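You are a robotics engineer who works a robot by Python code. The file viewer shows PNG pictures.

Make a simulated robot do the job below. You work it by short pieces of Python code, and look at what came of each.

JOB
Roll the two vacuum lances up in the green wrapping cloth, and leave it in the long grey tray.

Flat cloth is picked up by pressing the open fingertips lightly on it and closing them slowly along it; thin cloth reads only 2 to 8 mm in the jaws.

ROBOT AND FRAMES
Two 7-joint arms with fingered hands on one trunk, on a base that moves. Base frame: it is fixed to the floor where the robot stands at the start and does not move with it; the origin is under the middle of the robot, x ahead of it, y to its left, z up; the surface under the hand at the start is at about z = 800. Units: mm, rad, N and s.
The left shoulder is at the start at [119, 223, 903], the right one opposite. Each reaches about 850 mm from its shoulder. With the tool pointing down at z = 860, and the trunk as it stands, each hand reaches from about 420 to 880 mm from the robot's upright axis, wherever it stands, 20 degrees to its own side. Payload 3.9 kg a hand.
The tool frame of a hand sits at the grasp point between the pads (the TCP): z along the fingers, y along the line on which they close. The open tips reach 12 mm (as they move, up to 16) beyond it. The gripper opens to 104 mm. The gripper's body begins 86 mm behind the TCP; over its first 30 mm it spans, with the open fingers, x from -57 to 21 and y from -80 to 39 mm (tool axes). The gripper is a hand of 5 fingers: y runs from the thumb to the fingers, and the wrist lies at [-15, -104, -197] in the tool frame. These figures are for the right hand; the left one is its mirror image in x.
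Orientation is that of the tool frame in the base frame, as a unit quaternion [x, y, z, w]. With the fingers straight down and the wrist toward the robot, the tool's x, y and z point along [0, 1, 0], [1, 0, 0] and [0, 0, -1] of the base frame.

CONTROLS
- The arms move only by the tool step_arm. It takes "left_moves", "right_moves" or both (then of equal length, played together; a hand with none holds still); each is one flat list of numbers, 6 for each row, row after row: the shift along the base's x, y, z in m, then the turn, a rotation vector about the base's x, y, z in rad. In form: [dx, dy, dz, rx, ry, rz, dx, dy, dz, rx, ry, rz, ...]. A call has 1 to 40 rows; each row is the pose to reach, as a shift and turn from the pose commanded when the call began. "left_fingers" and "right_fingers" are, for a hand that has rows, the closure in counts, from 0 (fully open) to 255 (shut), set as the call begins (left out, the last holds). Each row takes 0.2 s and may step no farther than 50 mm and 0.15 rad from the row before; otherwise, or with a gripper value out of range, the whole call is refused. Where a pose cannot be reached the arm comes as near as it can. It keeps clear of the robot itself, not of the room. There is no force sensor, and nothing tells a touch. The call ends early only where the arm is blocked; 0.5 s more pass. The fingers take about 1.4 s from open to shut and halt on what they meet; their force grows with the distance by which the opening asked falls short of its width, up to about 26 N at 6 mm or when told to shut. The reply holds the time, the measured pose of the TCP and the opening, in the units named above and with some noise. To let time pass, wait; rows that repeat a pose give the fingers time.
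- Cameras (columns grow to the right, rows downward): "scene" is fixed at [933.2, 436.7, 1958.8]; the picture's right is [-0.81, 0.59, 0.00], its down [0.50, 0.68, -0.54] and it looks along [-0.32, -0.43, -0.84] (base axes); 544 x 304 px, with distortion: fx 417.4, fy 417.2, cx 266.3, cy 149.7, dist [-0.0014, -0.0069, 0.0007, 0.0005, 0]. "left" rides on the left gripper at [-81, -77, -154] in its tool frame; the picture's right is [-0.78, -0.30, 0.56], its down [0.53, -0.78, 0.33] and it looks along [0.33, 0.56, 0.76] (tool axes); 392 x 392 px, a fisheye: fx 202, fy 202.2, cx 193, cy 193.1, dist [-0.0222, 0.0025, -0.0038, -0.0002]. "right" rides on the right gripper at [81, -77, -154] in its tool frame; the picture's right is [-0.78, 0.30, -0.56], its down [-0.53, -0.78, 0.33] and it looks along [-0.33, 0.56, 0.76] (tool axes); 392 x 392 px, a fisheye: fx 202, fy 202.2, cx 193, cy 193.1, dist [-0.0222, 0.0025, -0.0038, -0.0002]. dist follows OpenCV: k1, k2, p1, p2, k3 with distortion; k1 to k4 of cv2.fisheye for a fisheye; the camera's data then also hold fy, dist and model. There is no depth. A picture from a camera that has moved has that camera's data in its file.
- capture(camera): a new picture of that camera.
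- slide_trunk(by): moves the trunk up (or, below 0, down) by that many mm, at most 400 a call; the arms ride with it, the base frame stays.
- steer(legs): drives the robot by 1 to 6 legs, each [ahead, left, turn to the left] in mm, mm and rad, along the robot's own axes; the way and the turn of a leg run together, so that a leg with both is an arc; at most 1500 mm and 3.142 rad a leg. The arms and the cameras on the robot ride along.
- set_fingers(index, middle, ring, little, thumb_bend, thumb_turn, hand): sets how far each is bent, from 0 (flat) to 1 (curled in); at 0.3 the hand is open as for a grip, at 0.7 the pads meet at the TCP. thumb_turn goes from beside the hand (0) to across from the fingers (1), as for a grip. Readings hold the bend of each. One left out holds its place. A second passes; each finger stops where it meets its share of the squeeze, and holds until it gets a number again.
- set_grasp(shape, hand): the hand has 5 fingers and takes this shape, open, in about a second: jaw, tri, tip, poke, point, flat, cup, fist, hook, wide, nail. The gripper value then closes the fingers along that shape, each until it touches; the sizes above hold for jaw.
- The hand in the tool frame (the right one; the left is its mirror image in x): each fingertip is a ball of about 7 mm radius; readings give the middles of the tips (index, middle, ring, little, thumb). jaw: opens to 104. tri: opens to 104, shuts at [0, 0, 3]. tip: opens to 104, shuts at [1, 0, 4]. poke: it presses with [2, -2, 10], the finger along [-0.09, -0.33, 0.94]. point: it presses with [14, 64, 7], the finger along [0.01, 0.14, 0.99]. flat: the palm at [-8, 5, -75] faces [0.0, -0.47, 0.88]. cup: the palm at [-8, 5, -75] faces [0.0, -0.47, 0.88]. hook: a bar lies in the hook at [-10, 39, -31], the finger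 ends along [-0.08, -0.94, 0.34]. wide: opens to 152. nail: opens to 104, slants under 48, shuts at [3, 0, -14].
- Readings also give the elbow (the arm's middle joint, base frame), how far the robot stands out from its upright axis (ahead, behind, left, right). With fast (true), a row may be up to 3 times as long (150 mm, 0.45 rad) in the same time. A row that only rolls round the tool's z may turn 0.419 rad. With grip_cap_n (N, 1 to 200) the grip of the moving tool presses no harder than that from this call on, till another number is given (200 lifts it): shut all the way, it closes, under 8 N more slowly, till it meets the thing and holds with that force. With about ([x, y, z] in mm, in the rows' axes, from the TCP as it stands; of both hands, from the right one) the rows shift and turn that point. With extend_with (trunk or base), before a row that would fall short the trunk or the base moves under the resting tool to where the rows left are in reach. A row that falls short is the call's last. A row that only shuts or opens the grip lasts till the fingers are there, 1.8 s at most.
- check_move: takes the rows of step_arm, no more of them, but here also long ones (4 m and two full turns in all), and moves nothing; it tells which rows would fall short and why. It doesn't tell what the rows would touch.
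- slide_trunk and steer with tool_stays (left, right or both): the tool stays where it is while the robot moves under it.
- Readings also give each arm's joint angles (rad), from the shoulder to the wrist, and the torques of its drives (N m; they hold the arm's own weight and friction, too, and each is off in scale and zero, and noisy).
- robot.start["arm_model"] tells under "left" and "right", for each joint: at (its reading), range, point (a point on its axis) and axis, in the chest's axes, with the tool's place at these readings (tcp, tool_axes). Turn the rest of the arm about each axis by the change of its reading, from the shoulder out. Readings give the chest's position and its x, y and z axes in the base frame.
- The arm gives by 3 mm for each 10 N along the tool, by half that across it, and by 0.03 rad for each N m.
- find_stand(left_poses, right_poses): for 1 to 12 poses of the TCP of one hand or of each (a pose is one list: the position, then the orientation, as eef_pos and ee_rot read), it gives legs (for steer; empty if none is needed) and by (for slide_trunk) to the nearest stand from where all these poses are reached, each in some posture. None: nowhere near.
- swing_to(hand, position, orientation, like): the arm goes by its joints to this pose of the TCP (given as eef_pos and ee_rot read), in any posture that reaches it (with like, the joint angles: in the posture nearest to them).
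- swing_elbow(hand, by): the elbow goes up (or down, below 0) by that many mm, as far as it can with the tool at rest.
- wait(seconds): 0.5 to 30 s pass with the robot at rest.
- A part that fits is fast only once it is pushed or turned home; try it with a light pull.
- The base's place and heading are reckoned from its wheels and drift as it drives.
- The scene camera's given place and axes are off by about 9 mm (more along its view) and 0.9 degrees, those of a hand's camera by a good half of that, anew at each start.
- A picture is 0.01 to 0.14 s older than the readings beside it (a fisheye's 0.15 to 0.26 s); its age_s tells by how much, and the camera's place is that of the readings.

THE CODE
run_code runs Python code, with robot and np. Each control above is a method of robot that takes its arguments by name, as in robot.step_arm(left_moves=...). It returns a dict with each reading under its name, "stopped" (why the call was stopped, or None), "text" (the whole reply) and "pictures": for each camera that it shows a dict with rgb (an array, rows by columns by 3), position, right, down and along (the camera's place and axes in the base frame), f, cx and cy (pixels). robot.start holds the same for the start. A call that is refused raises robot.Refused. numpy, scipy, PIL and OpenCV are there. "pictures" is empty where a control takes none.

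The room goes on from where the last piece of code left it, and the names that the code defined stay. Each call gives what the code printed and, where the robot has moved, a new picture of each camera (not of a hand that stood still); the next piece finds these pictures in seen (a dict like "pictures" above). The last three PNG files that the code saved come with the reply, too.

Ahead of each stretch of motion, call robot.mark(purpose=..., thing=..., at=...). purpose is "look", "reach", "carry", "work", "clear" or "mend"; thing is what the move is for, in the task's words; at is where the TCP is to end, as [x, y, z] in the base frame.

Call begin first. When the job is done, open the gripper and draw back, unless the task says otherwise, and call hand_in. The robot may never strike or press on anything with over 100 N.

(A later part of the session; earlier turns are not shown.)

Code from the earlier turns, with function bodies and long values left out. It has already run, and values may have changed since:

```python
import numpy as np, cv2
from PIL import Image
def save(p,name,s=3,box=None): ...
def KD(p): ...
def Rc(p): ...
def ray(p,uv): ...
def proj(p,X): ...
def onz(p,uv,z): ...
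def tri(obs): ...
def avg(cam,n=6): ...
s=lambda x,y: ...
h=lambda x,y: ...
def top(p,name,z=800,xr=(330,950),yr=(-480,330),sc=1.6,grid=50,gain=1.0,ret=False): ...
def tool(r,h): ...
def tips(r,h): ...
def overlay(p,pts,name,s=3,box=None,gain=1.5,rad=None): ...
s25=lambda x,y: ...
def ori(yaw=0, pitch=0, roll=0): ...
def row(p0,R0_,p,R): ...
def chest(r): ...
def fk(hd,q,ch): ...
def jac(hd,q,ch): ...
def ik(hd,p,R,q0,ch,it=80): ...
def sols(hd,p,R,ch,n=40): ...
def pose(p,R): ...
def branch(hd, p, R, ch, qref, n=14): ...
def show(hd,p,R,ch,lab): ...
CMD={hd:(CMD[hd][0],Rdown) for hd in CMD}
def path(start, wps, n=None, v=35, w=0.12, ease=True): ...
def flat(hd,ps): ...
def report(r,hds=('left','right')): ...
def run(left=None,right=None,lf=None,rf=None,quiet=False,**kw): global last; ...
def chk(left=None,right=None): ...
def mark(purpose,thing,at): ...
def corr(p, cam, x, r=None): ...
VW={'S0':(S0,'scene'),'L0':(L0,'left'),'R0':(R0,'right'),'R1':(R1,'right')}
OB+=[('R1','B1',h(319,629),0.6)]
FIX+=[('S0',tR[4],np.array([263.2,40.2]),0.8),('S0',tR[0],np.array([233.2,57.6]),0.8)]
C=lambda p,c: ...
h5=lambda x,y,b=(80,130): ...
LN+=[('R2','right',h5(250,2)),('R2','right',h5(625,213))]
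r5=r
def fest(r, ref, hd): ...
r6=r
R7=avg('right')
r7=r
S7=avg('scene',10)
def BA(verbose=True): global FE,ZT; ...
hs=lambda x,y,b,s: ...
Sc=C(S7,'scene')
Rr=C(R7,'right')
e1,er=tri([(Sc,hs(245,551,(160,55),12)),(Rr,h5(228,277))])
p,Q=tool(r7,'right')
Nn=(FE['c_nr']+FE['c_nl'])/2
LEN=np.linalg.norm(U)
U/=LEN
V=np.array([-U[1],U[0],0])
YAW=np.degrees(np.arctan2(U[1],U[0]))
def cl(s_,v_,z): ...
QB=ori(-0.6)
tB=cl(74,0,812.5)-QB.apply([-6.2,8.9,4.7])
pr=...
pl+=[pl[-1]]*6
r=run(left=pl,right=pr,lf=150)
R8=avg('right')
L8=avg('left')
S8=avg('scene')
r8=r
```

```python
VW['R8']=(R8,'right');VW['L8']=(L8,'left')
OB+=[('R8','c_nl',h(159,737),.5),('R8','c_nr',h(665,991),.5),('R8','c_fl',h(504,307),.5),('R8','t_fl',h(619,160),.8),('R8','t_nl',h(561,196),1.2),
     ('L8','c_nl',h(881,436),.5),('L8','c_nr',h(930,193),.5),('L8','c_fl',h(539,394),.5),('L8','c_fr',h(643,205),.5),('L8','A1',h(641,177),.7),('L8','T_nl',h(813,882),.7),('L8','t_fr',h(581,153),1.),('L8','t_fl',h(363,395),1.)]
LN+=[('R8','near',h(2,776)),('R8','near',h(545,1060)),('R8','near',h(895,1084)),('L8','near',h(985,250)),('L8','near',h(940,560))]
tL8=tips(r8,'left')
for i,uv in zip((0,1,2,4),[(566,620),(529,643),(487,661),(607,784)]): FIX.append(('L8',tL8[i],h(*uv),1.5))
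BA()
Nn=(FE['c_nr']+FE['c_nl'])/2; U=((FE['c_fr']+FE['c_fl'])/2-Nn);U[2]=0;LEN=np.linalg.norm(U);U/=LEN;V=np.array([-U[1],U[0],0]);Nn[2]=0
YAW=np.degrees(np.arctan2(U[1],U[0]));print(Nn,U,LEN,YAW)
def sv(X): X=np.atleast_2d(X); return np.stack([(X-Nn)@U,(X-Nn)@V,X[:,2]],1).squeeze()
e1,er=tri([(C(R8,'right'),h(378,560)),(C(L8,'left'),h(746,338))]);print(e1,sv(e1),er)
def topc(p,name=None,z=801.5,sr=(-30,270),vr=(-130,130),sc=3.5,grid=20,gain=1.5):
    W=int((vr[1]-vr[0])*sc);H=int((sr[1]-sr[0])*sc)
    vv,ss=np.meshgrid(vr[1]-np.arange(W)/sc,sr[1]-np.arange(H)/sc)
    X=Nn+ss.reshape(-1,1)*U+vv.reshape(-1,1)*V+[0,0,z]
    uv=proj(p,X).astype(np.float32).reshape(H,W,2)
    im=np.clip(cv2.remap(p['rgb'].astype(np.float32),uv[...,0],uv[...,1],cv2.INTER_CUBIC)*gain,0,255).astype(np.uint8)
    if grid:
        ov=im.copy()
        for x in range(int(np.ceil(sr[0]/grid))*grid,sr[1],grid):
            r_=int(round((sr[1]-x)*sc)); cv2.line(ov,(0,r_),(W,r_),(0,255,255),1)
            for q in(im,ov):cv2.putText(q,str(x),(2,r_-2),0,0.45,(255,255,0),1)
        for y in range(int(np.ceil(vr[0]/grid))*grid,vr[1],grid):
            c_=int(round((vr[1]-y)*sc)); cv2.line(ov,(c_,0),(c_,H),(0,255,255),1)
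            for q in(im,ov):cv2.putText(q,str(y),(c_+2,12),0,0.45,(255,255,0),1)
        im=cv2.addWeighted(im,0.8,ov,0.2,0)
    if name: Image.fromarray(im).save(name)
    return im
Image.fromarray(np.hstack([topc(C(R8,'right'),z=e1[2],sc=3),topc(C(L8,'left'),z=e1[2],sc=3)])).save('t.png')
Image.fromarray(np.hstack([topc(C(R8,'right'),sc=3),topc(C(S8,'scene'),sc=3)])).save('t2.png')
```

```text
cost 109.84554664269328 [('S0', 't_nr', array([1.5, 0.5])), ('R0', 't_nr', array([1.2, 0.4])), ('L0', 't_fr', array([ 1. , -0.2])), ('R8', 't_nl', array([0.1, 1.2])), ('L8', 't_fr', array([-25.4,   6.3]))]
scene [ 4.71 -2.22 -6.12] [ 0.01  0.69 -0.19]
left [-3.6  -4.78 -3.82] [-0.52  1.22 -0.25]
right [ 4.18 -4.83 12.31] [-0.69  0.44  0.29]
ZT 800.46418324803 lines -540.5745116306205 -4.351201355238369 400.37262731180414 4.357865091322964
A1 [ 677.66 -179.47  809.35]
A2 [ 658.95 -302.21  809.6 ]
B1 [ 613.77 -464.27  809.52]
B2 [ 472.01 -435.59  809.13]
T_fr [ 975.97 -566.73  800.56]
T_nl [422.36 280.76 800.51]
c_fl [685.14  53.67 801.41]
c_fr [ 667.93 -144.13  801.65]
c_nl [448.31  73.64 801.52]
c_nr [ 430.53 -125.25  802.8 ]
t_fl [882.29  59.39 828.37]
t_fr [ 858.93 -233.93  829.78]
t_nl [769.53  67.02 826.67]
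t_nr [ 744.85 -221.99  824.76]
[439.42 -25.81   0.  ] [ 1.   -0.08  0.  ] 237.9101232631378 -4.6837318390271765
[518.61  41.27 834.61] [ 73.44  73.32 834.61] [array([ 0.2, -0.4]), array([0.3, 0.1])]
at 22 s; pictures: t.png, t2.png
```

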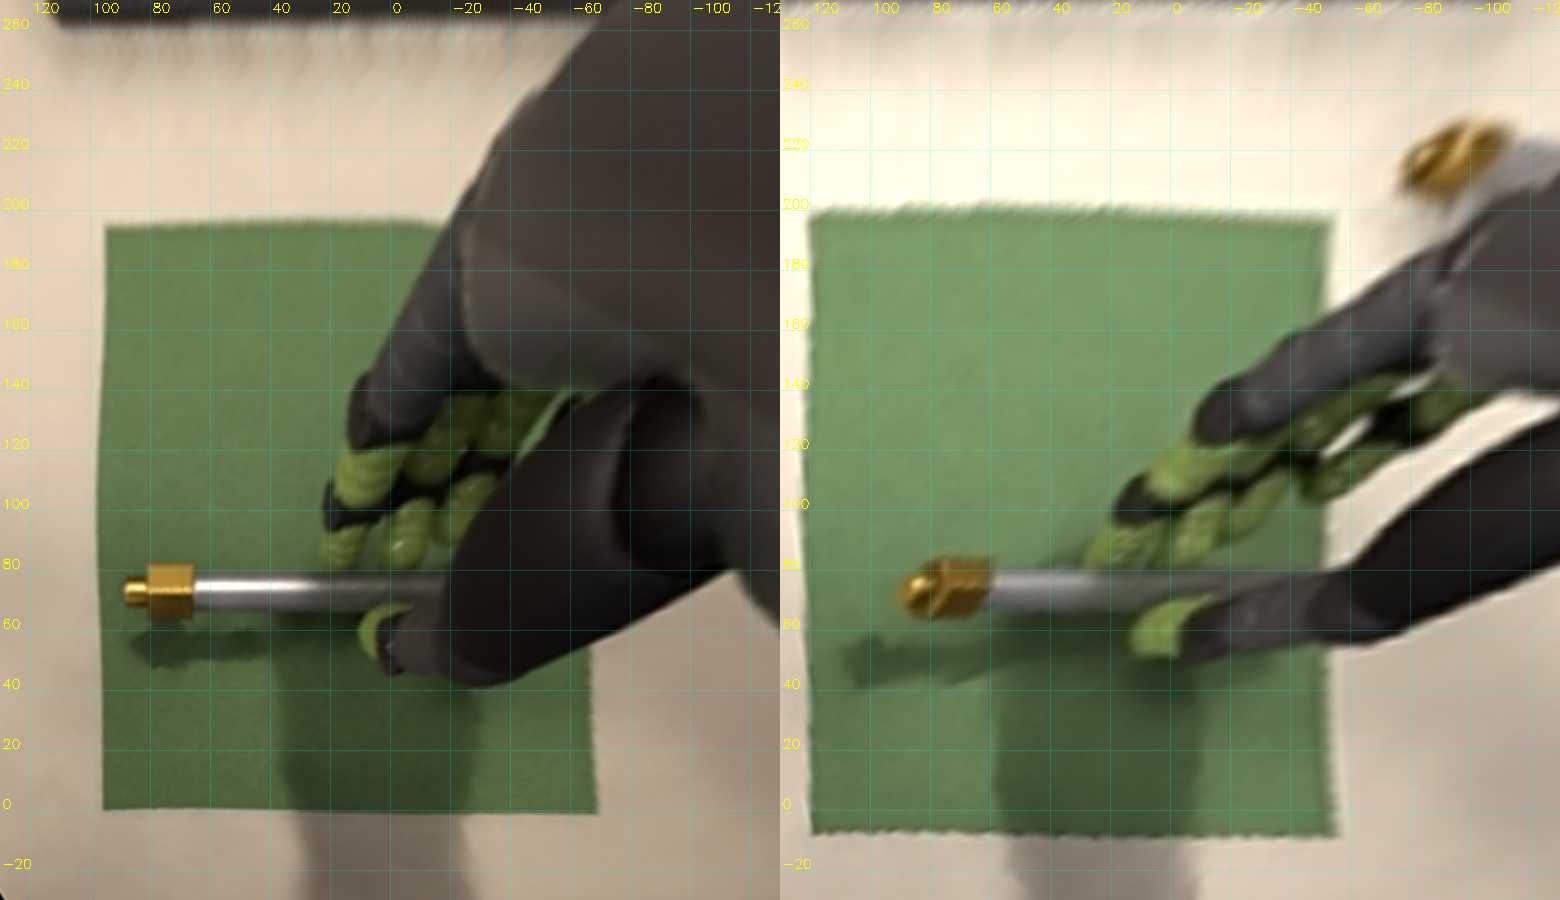

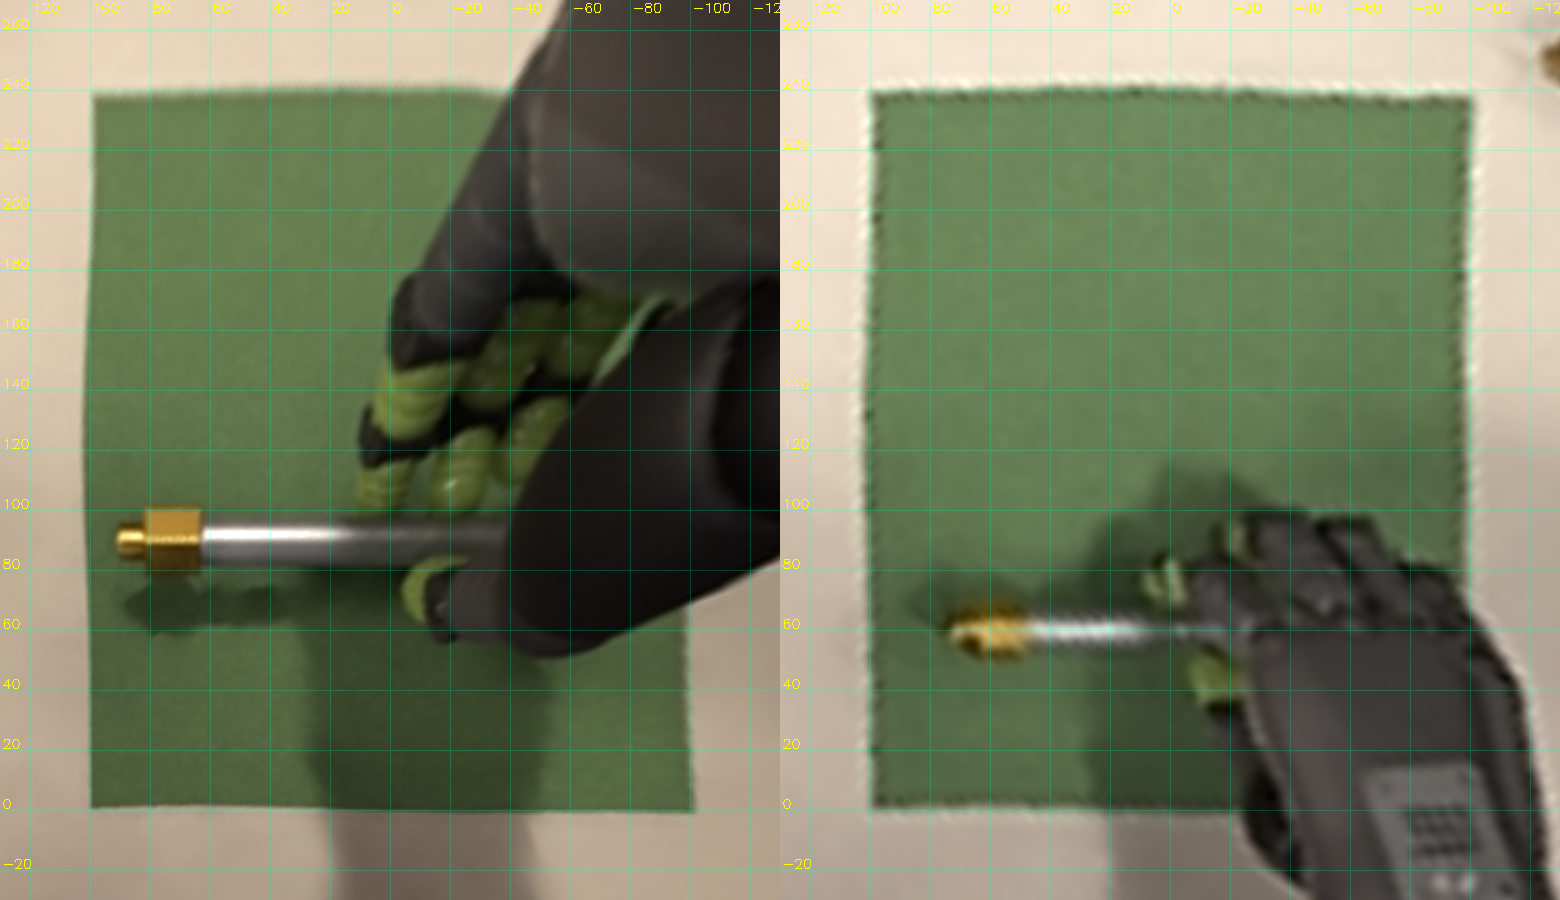

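```python
OB=[o for o in OB if not(o[0]=='L8' and o[1]=='t_fr')]; BA(False)
p,Q=CMD['right']
pd=p+[1,-0.5,0];pd[2]=817
mark('carry','long vacuum lance',pd)
r=run(right=path(CMD['right'],[(pd,Q)],v=7))
print('F',fest(r,r8,'right'))
mark('clear','long vacuum lance',pd+[0,0,35])
r=run(right=[(pd,Q)],rf=170)
A=(FE['A1']+FE['A2'])/2;dA=FE['A1']-FE['A2'];yA=np.degrees(np.arctan2(dA[1],dA[0]))-90;print(A,yA)
ps=path(CMD['right'],[(pd+[3,-3,32],Q),([590,-130,868],ori(-5)),([A[0],A[1]+2,858],ori(yA))],v=30)
mark('reach','short vacuum lance',ps[-1][0])
r=run(right=ps);r9=r
R9=avg('right');L9=avg('left');S9=avg('scene')
save(R9,'r.png',3)
Image.fromarray(np.hstack([topc(C(L9,'left'),z=811,sc=3),topc(C(S9,'scene'),z=811,sc=3)])).save('t2.png')
top(C(R9,'right'),'t.png',z=809,xr=(600,740),yr=(-340,-140),sc=5,grid=20,gain=1.5)
```

```text
t 23.1 stopped None
right pos [506.8 -24.1 818.2] err [-0.1   0.14  1.2 ] roterr [-0.16  0.    0.28] grip 14.9 
   q [2.548, 0.419, -1.761, 2.082, -1.738, 1.417, -1.452] tau [12.54, 0.82, 5.73, -2.7, -0.87, -0.03, -0.11] elbow [380.6, -335.1, 1065.6]
   tips [[7.2, 20.7, 5.7], [-12.3, 18.6, 1.8], [-27.8, 25.9, -0.2], [-43.4, 28.0, -13.1], [-3.9, -6.8, 2.2]] bend [0.58, 0.62, 0.56, 0.56, 0.69, 1.0]
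F -0.07936666664480622
t 24.7 stopped None
right pos [507.3 -25.2 818.1] err [ 0.4  -0.96  1.1 ] roterr [-0.16  0.    0.28] grip 35.1 
   q [2.548, 0.421, -1.763, 2.082, -1.738, 1.417, -1.452] tau [12.95, 0.09, 5.92, -2.97, -0.72, 0.04, -0.09] elbow [377.4, -339.2, 1064.7]
   tips [[6.6, 24.6, 2.8], [-11.4, 25.9, 4.2], [-28.0, 29.3, -0.3], [-42.6, 30.0, -12.8], [-1.0, -24.8, 2.4]] bend [0.57, 0.56, 0.54, 0.55, 0.58, 1.0]
[ 668.37 -240.86  809.46] -8.664172787921586
t 27.9 stopped None
right pos [ 671.9 -240.3  858.6] err [ 3.53 -1.44  0.6 ] roterr [-0.06  0.25 -0.01] grip 33.2 
   q [2.48, 0.777, -1.826, 1.593, -1.74, 1.299, -2.155] tau [15.26, -3.09, 6.85, -1.77, -0.66, -0.49, -0.04] elbow [338.2, -437.8, 1019.6]
   tips [[6.0, 24.0, 4.5], [-11.0, 23.5, 4.2], [-27.9, 24.7, 0.2], [-42.7, 27.7, -13.0], [-0.4, -25.1, 2.5]] bend [0.57, 0.57, 0.57, 0.56, 0.58, 1.0]
at 28 s; pictures: scene, right, r.png, t2.png, t.png
```

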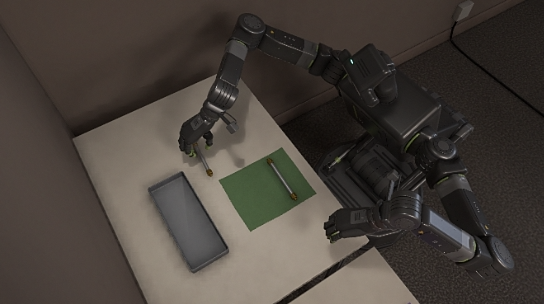

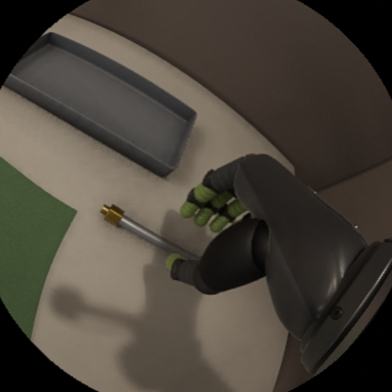

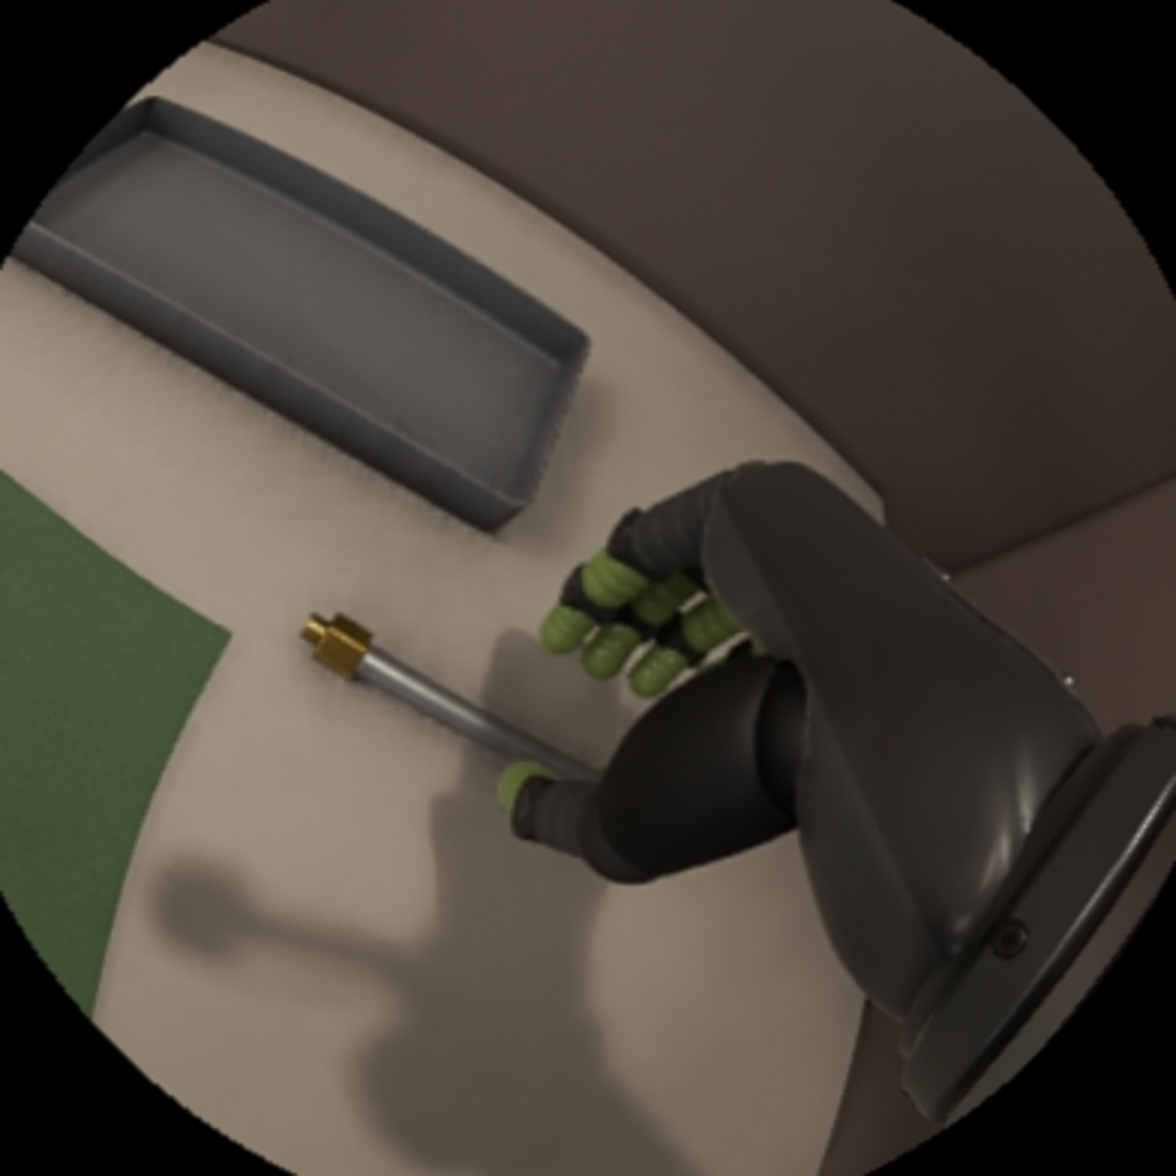

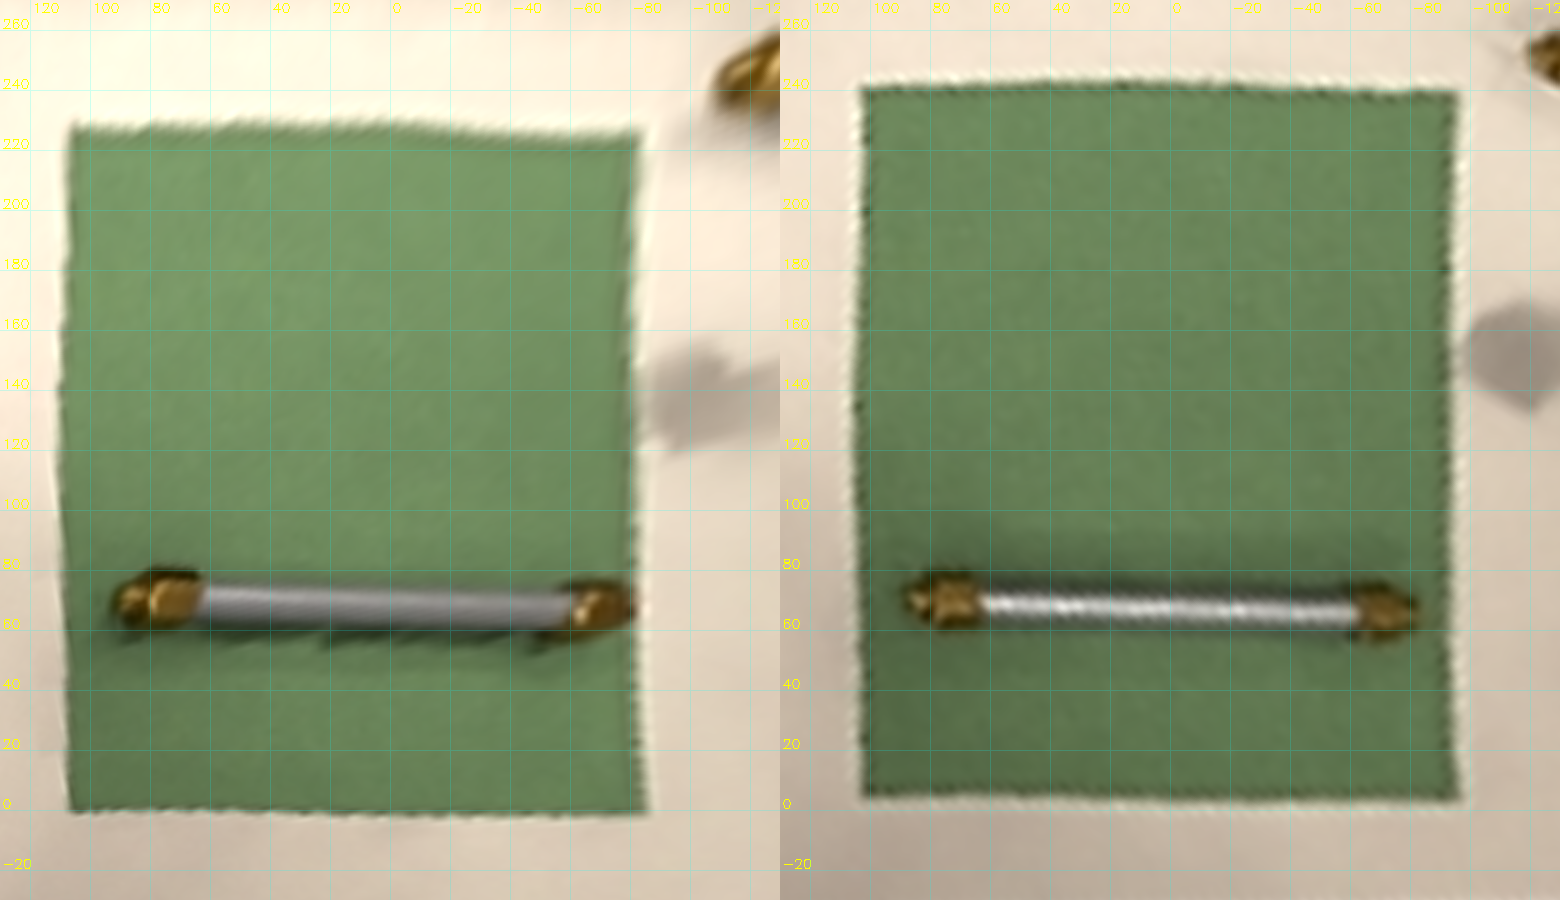

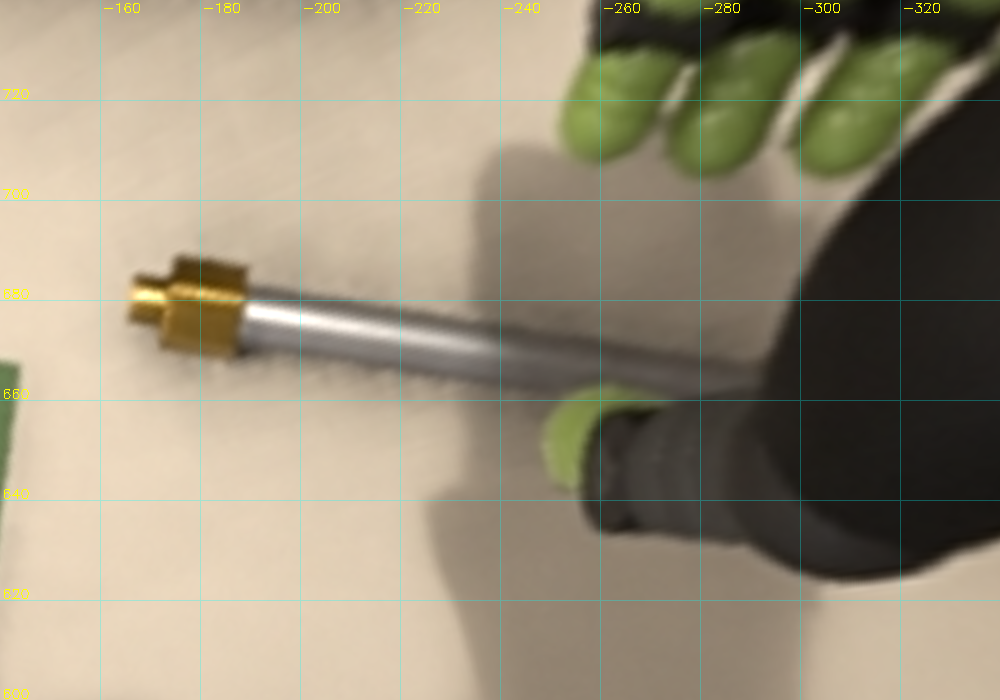

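```python
print(r9['robot x, y, heading'],r9['chest position'],r9['left_eef_pos'])
CMD['right']=(CMD['right'][0]+np.array([2.8,-1.2,0.6]),CMD['right'][1])
tgt=np.array([671.3,-240,813.0])
mark('reach','short vacuum lance',tgt)
r=run(right=path(CMD['right'],[(tgt,ori(-7.7))],v=12),rf=190);r10=r
print('F',fest(r,r9,'right'),'tips z',tips(r,'right')[:,2])
R10=avg('right')
overlay(C(R10,'right'),np.r_[tips(r,'right')],'r.png',5,(80,130,280,330),gain=2,rad=7);
```

```text
[3.2, -0.7, -0.004] [85.5, 0.7, 917.7] [500.1, 235.7, 902.1]
t 29.4 stopped None
right pos [ 668.4 -239.   812.7] err [-2.9  1.  -0.3] roterr [ 0.24 -0.1  -0.  ] grip 24.9 
   q [2.424, 0.81, -1.873, 1.665, -1.806, 1.211, -2.098] tau [14.53, -2.85, 7.27, -2.15, -0.59, -0.46, -0.1] elbow [339.2, -447.2, 1002.7]
   tips [[6.0, 19.8, 4.1], [-11.2, 21.3, 3.5], [-28.3, 21.1, 0.1], [-42.4, 22.5, -12.8], [-0.4, -20.6, 2.8]] bend [0.6, 0.59, 0.6, 0.6, 0.61, 1.0]
F 0.36976081001171873 tips z [808.65 809.18 812.5  825.34 809.88]
at 29 s; pictures: scene, right, r.png
```

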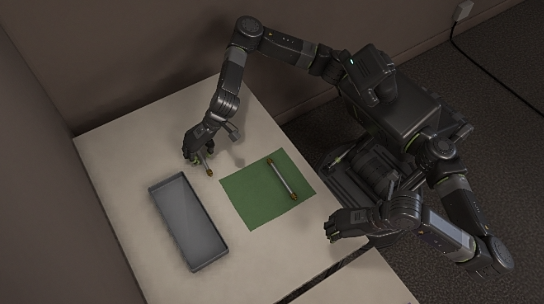

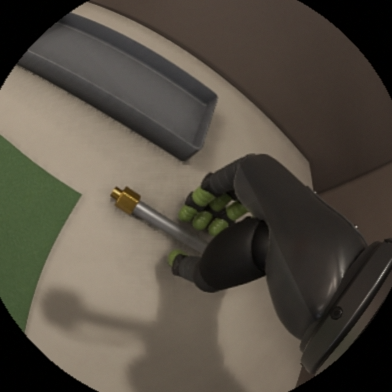

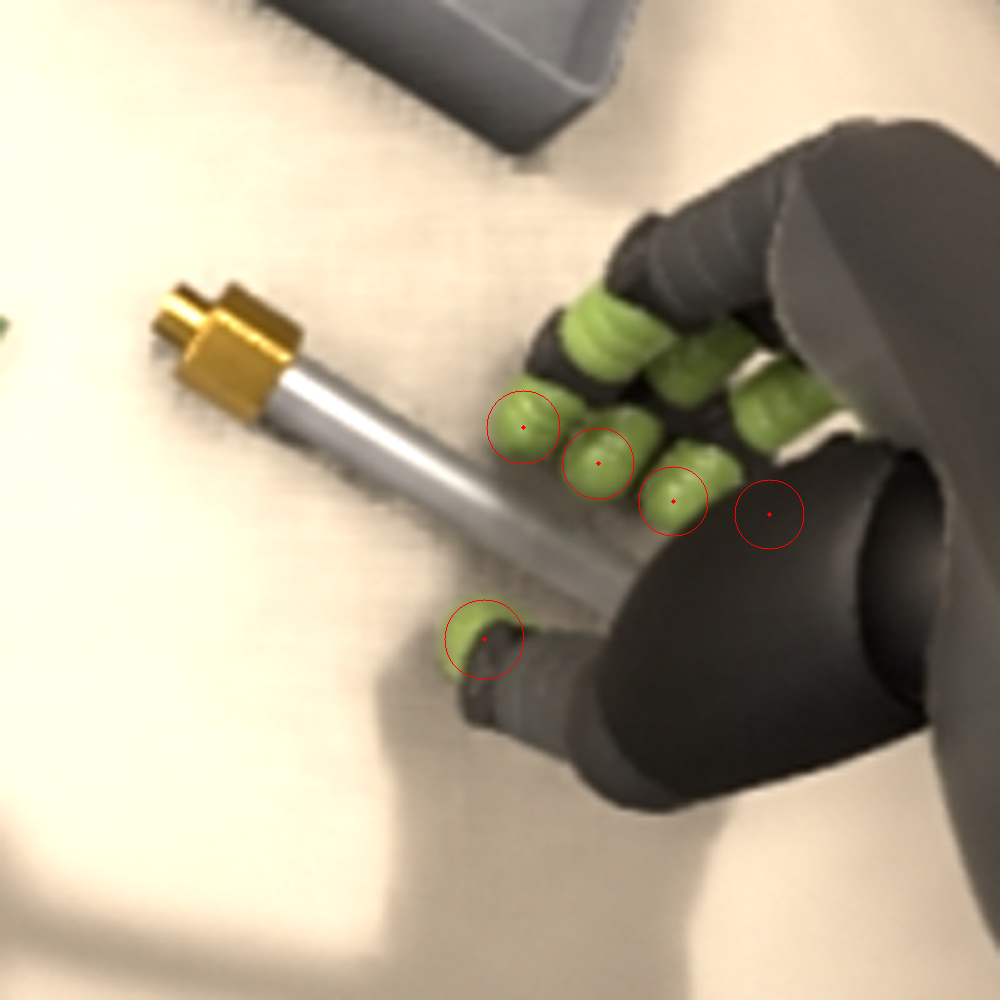

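```python
CMD['right']=(CMD['right'][0]-np.array([2.8,-1.2,0.6]),CMD['right'][1])
mark('reach','short vacuum lance',CMD['right'][0])
r=robot.set_fingers(index=0.75,middle=0.75,thumb_bend=0.75,hand='right'); report(r,['right']); print('F',fest(r,r10,'right'),'tips z',tips(r,'right')[:,2])
if 8<r['right_grip_width']<19:
    p,Q=CMD['right']
    mark('carry','short vacuum lance',p+[0,0,20])
    r=run(right=[(p+[0,0,z],Q) for z in (3,8,14,20)]);print('F',fest(r,r10,'right'))
r11=r;R11=avg('right');S11=avg('scene')
overlay(C(R11,'right'),np.r_[tips(r,'right')],'r.png',5,(80,130,280,330),gain=1.5,rad=7);
overlay(C(S11,'scene'),np.r_[tips(r,'right')],'s.png',12,(160,120,240,190),gain=1.4,rad=7);
```

```text
t 30.5 stopped None
right pos [ 668.6 -238.9  813.2] err [ 0.1 -0.1  0.8] roterr [ 0.32 -0.02  0.24] grip 12.6 
   q [2.424, 0.808, -1.873, 1.663, -1.805, 1.211, -2.1] tau [14.06, -2.74, 6.5, -1.81, -0.41, -0.39, -0.06] elbow [339.2, -447.2, 1002.7]
   tips [[7.4, 10.9, 1.5], [-11.3, 9.3, 0.0], [-28.3, 21.1, 0.1], [-42.4, 22.5, -12.8], [2.2, -15.8, 4.8]] bend [0.69, 0.7, 0.6, 0.6, 0.69, 1.0]
F 1.699794134804515 tips z [811.74 813.13 812.93 825.75 808.42]
t 31.7 stopped None
right pos [ 669.2 -240.3  834.1] err [ 0.7 -1.5  1.7] roterr [ 0.16 -0.01 -0.  ] grip 12.4 
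   q [2.449, 0.801, -1.852, 1.637, -1.773, 1.243, -2.131] tau [14.97, -3.45, 7.22, -2.04, -0.59, -0.48, -0.1] elbow [334.9, -444.5, 1010.0]
   tips [[7.4, 10.9, 1.5], [-8.8, 10.0, -1.4], [-28.3, 21.1, 0.1], [-42.4, 22.5, -12.8], [1.8, -16.0, 4.8]] bend [0.7, 0.71, 0.6, 0.6, 0.69, 1.0]
F -0.1709930885697001
at 32 s; pictures: scene, right, r.png, s.png
```

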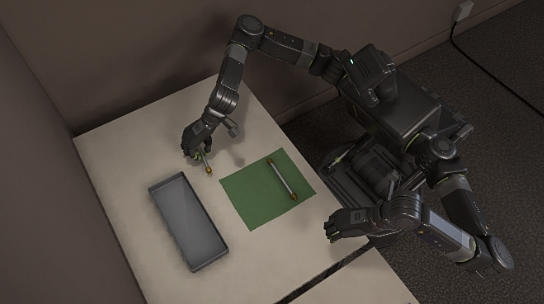

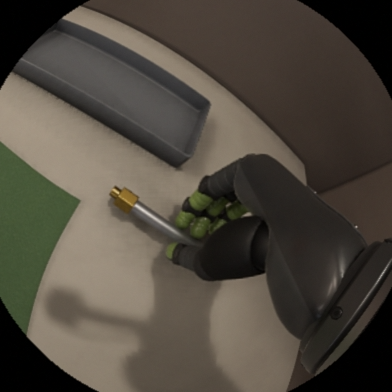

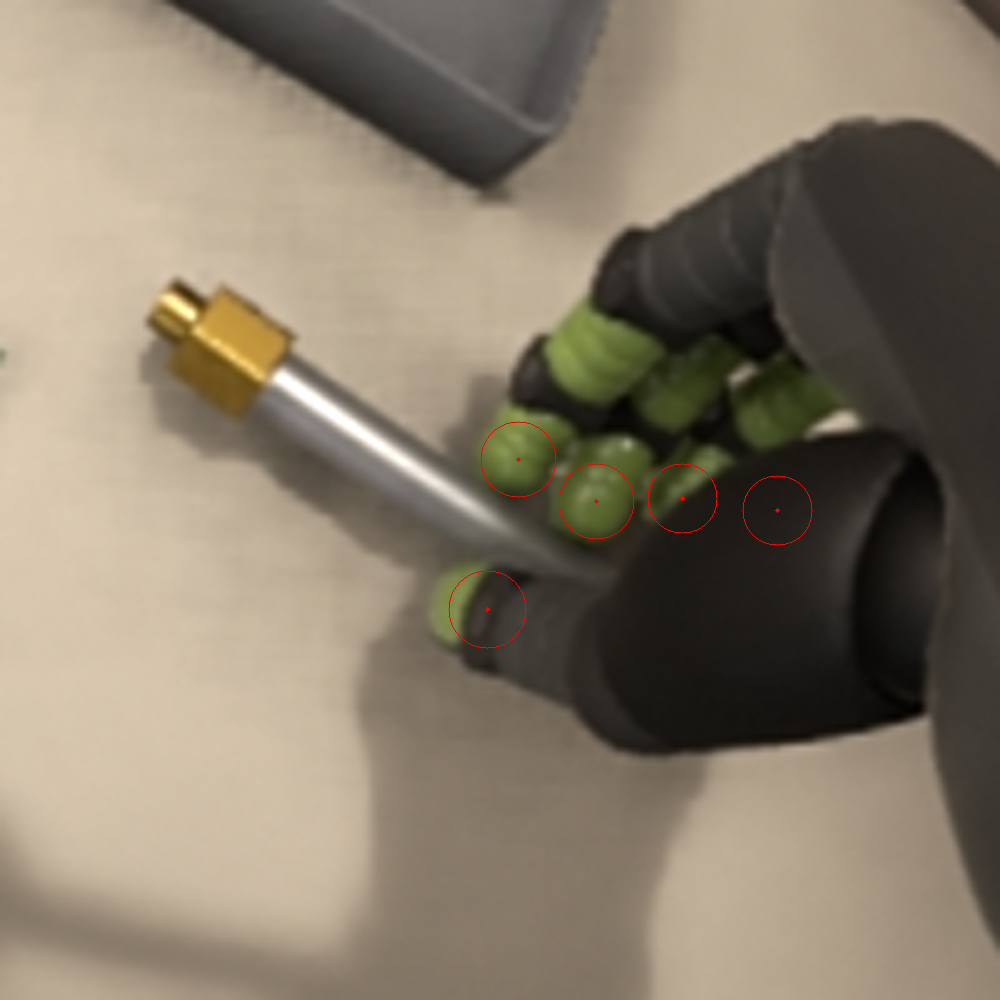

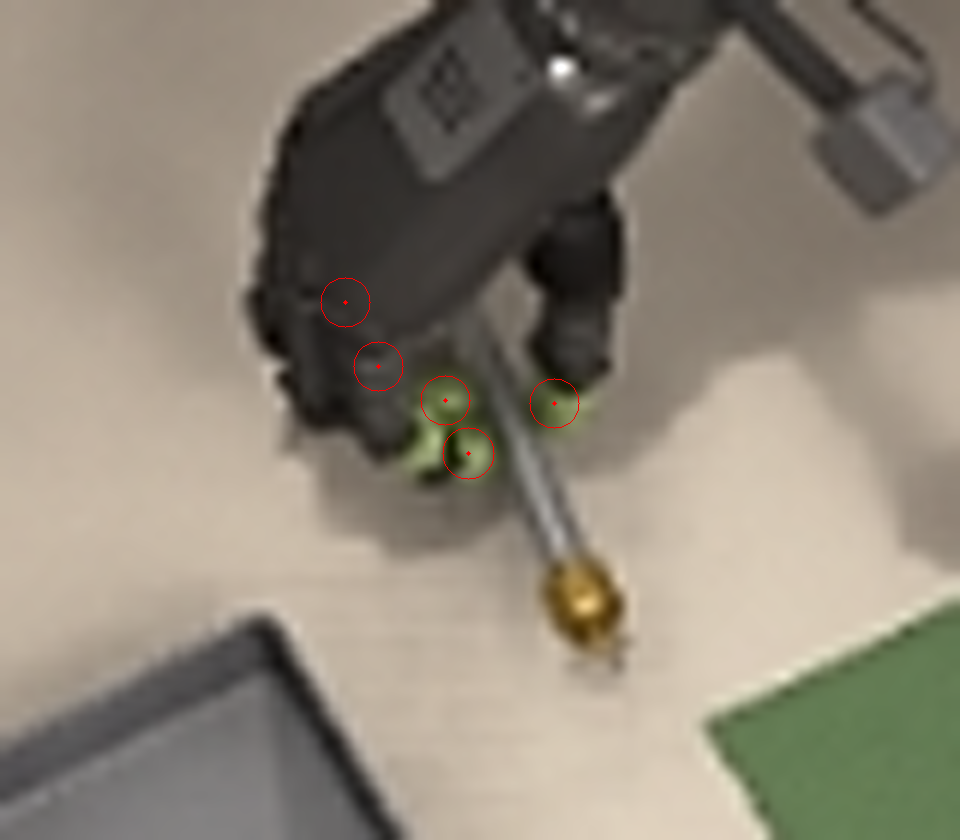

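```python
Sc=C(S11,'scene');Rr=C(R11,'right')
e1,er=tri([(Sc,hs(583,601,(160,120),12)),(Rr,h5(232,352))]);p,Q=tool(r11,'right');e1t=Q.inv().apply(e1-p);print(e1,er,e1t)
m=onz(Rr,h5(490,520),e1[2]);mt=Q.inv().apply(m-p);print(mt)
dt=(e1t-mt)/np.linalg.norm(e1t-mt);ct=e1t-62*dt;skew=np.degrees(np.arctan2(dt[1],dt[0]));print('centre tool',ct,'skew',skew)
QA=ori(YAW-1.0+skew)
tA=cl(97.5,2,812.5)-QA.apply(ct);print(tA)
pr=path(CMD['right'],[([640,-200,852],ori(-7)),(tA+[6,-10,32],QA),(tA+[0,0,20],QA)],v=28)
mark('carry','short vacuum lance',pr[-1][0])
r=run(right=pr);r12=r
R12=avg('right');L12=avg('left')
save(R12,'r.png',3);save(L12,'l.png',6,(150,0,330,170))
```

```text
[ 679.52 -180.54  828.13] [array([0.1, 0. ]), array([ 0.2, -0. ])] [60.59  2.21  6.14]
[ 6.48 -0.39  5.99]
centre tool [-1.34 -0.76  5.96] skew 2.754041070634104
[537.59 -30.48 818.46]
t 34.5 stopped None
right pos [538.6 -31.7 839.7] err [ 1.01 -1.22  1.24] roterr [-0.08  0.08 -0.15] grip 12.4 
   q [2.534, 0.417, -1.754, 1.962, -1.719, 1.436, -1.536] tau [13.49, 0.86, 6.05, -3.58, -0.79, -0.13, -0.1] elbow [376.6, -339.1, 1069.4]
   tips [[7.4, 10.9, 1.5], [-8.8, 10.0, -1.4], [-28.3, 21.1, 0.1], [-42.4, 22.5, -12.8], [1.8, -16.0, 4.8]] bend [0.7, 0.71, 0.6, 0.6, 0.69, 1.0]
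at 35 s; pictures: scene, right, r.png, l.png
```

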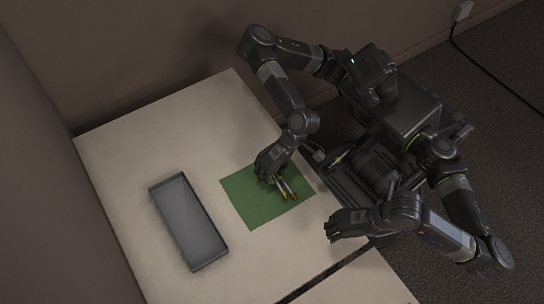

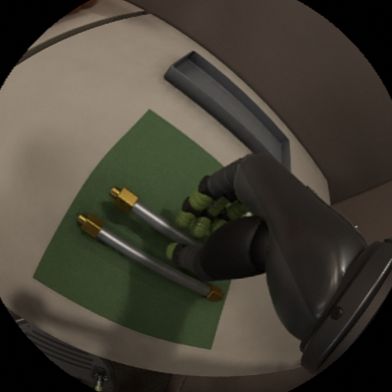

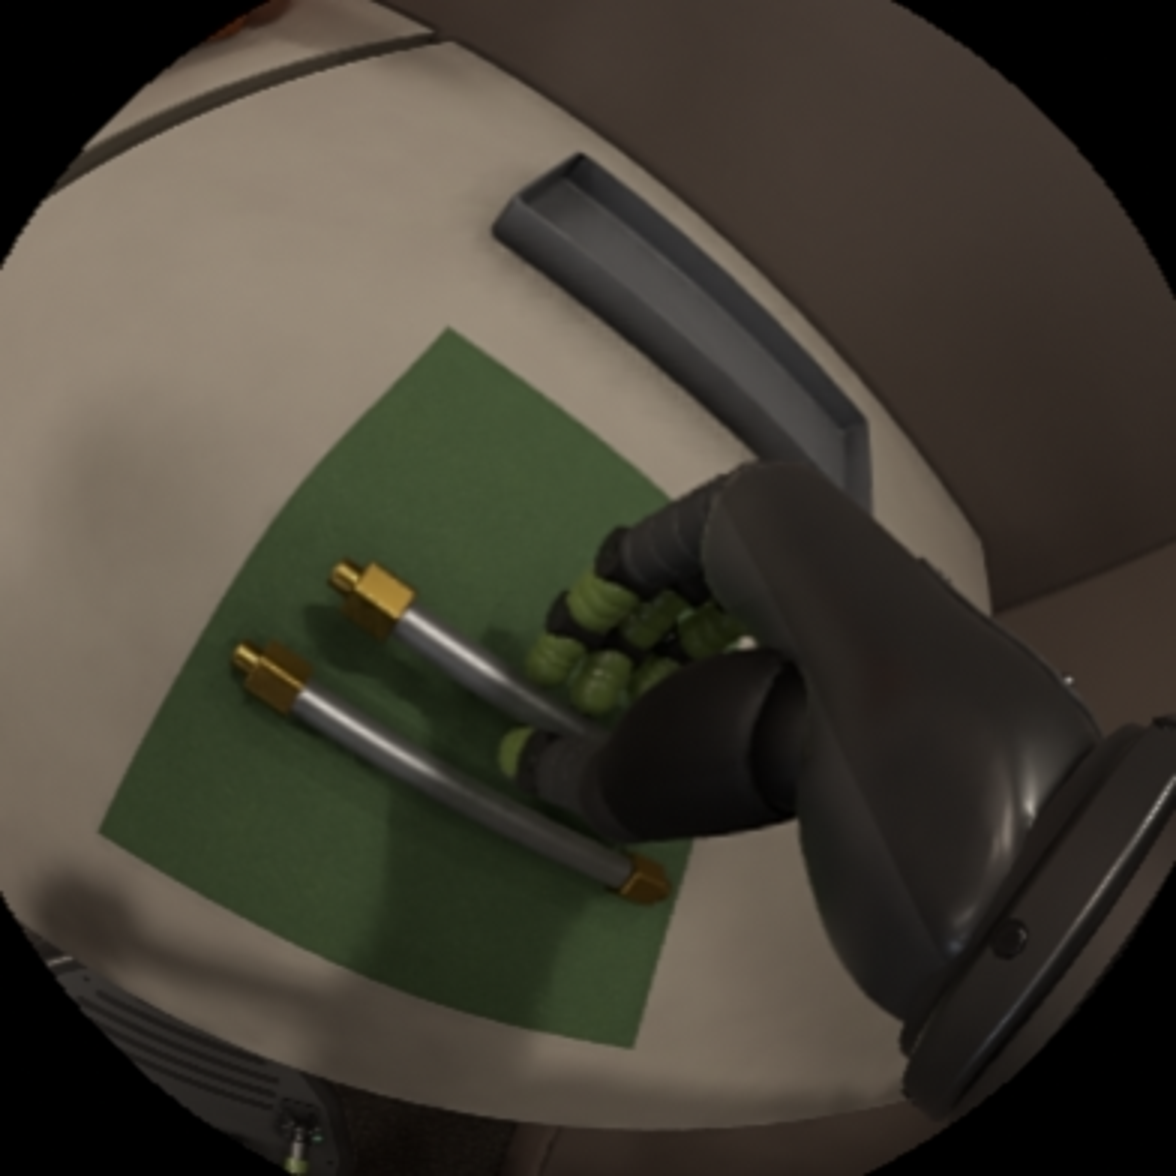

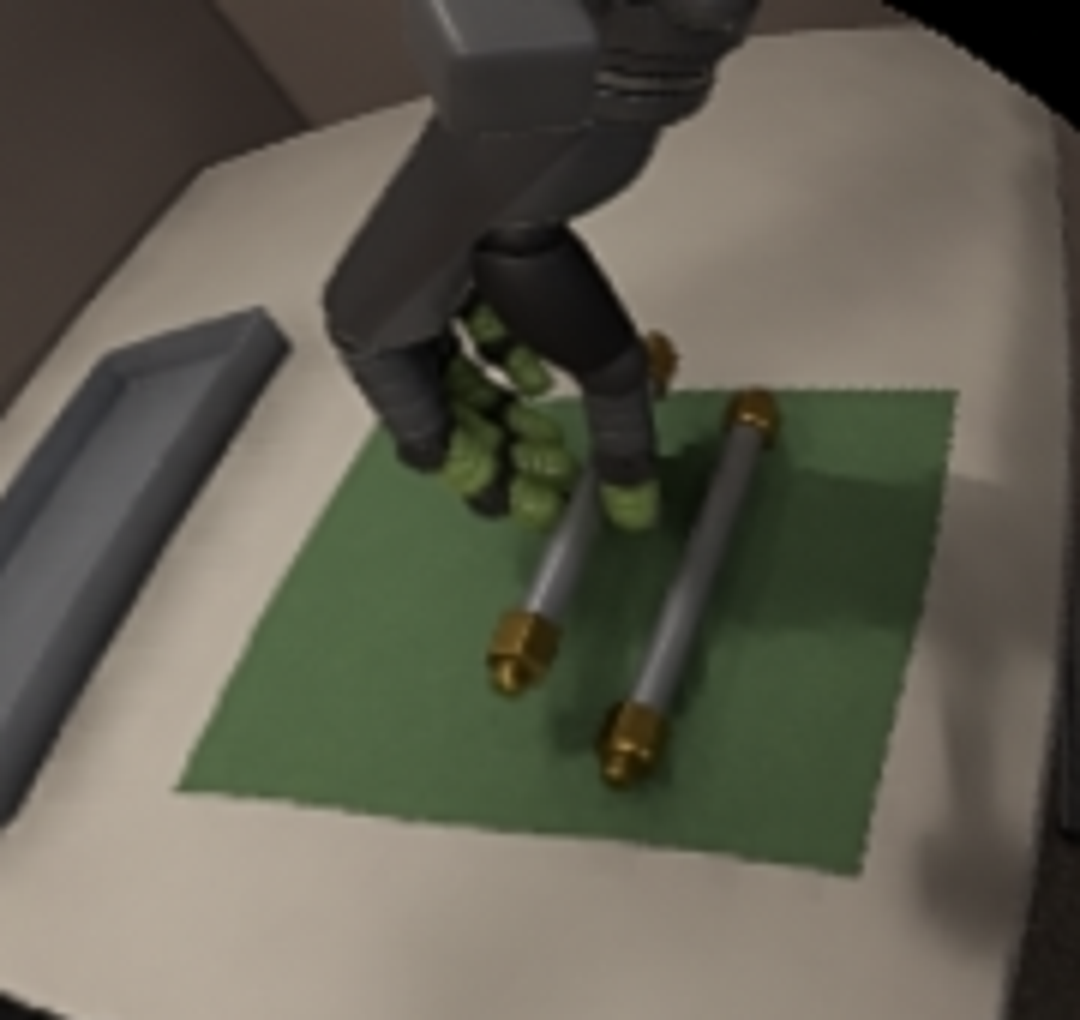

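```python
Rr=C(R12,'right');Ll=C(L12,'left');l6=lambda x,y:hs(x,y,(150,0),6)
for nme,a,b in(('A l',h(379,600),l6(524,648)),('B l',h(277,680),l6(634,737)),('B r',h(642,880),l6(752,417))):
    X,er=tri([(Rr,a),(Ll,b)]);print(nme,sv(X),er)
for z in(830,835,840,845): print(z,sv(onz(Ll,l6(652,362),z)))
print(sv(tips(r12,'right')))
```

```text
A l [ 98.41  63.76 835.64] [array([ 0.2, -0.9]), array([ 0.5, -0. ])]
B l [ 68.76  76.26 814.69] [array([ 0. , -0.7]), array([ 0.3, -0.1])]
B r [ 65.69 -64.42 814.66] [array([-0.3, -0.7]), array([ 0.3, -0.2])]
830 [100.38 -77.32 830.  ]
835 [ 96.73 -70.28 835.  ]
840 [ 93.07 -63.25 840.  ]
845 [ 89.42 -56.21 845.  ]
[[110.02   9.92 838.17]
 [109.58  -6.29 841.1 ]
 [121.22 -25.47 839.61]
 [123.03 -39.51 852.53]
 [ 83.28   3.57 834.92]]
at 35 s; pictures: none, as the robot has not moved
```

```python
from scipy.ndimage import map_coordinates,gaussian_filter1d
R12b=avg('right',24)
def edge(p,kind,rng_):
    rgb=p['rgb'];g=rgb[...,0]
    out=[]
    for t in rng_:
        o=np.arange(-7,7.01,0.1)
        X=np.array([cl(t,100+a,801.5) if kind=='left' else cl(-a,t,801.5) for a in o])
        uv=proj(p,X);f=map_coordinates(g,[uv[:,1],uv[:,0]],order=1)
        lo,hi=f[:12].mean(),f[-12:].mean()
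        out.append(o[-1]-((f-lo)/(hi-lo)).sum()*0.1)
    return np.array(out)
img=np.full((900,1300,3),255,np.uint8)
for k,(kind,rg) in enumerate((('left',np.arange(3,236,0.5)),('near',np.arange(-97,97,0.5)))):
    for p,col in((C(R12b,'right'),(255,0,0)),(C(R8,'right'),(0,0,255))):
        e=gaussian_filter1d(edge(p,kind,rg),3)
        pts=np.stack([30+(rg-rg[0]+3)*5,230+k*450-(e-e.mean())*80],1).astype(np.int32)
        cv2.polylines(img,[pts],False,col,1)
    for t in range(0,250,20): cv2.line(img,(30+t*5,k*450+20),(30+t*5,k*450+430),(200,200,200),1);cv2.putText(img,str(t),(30+t*5,k*450+15),0,.4,(0,0,0))
Image.fromarray(img).save('t.png')
```

```text
at 35 s; pictures: t.png
```

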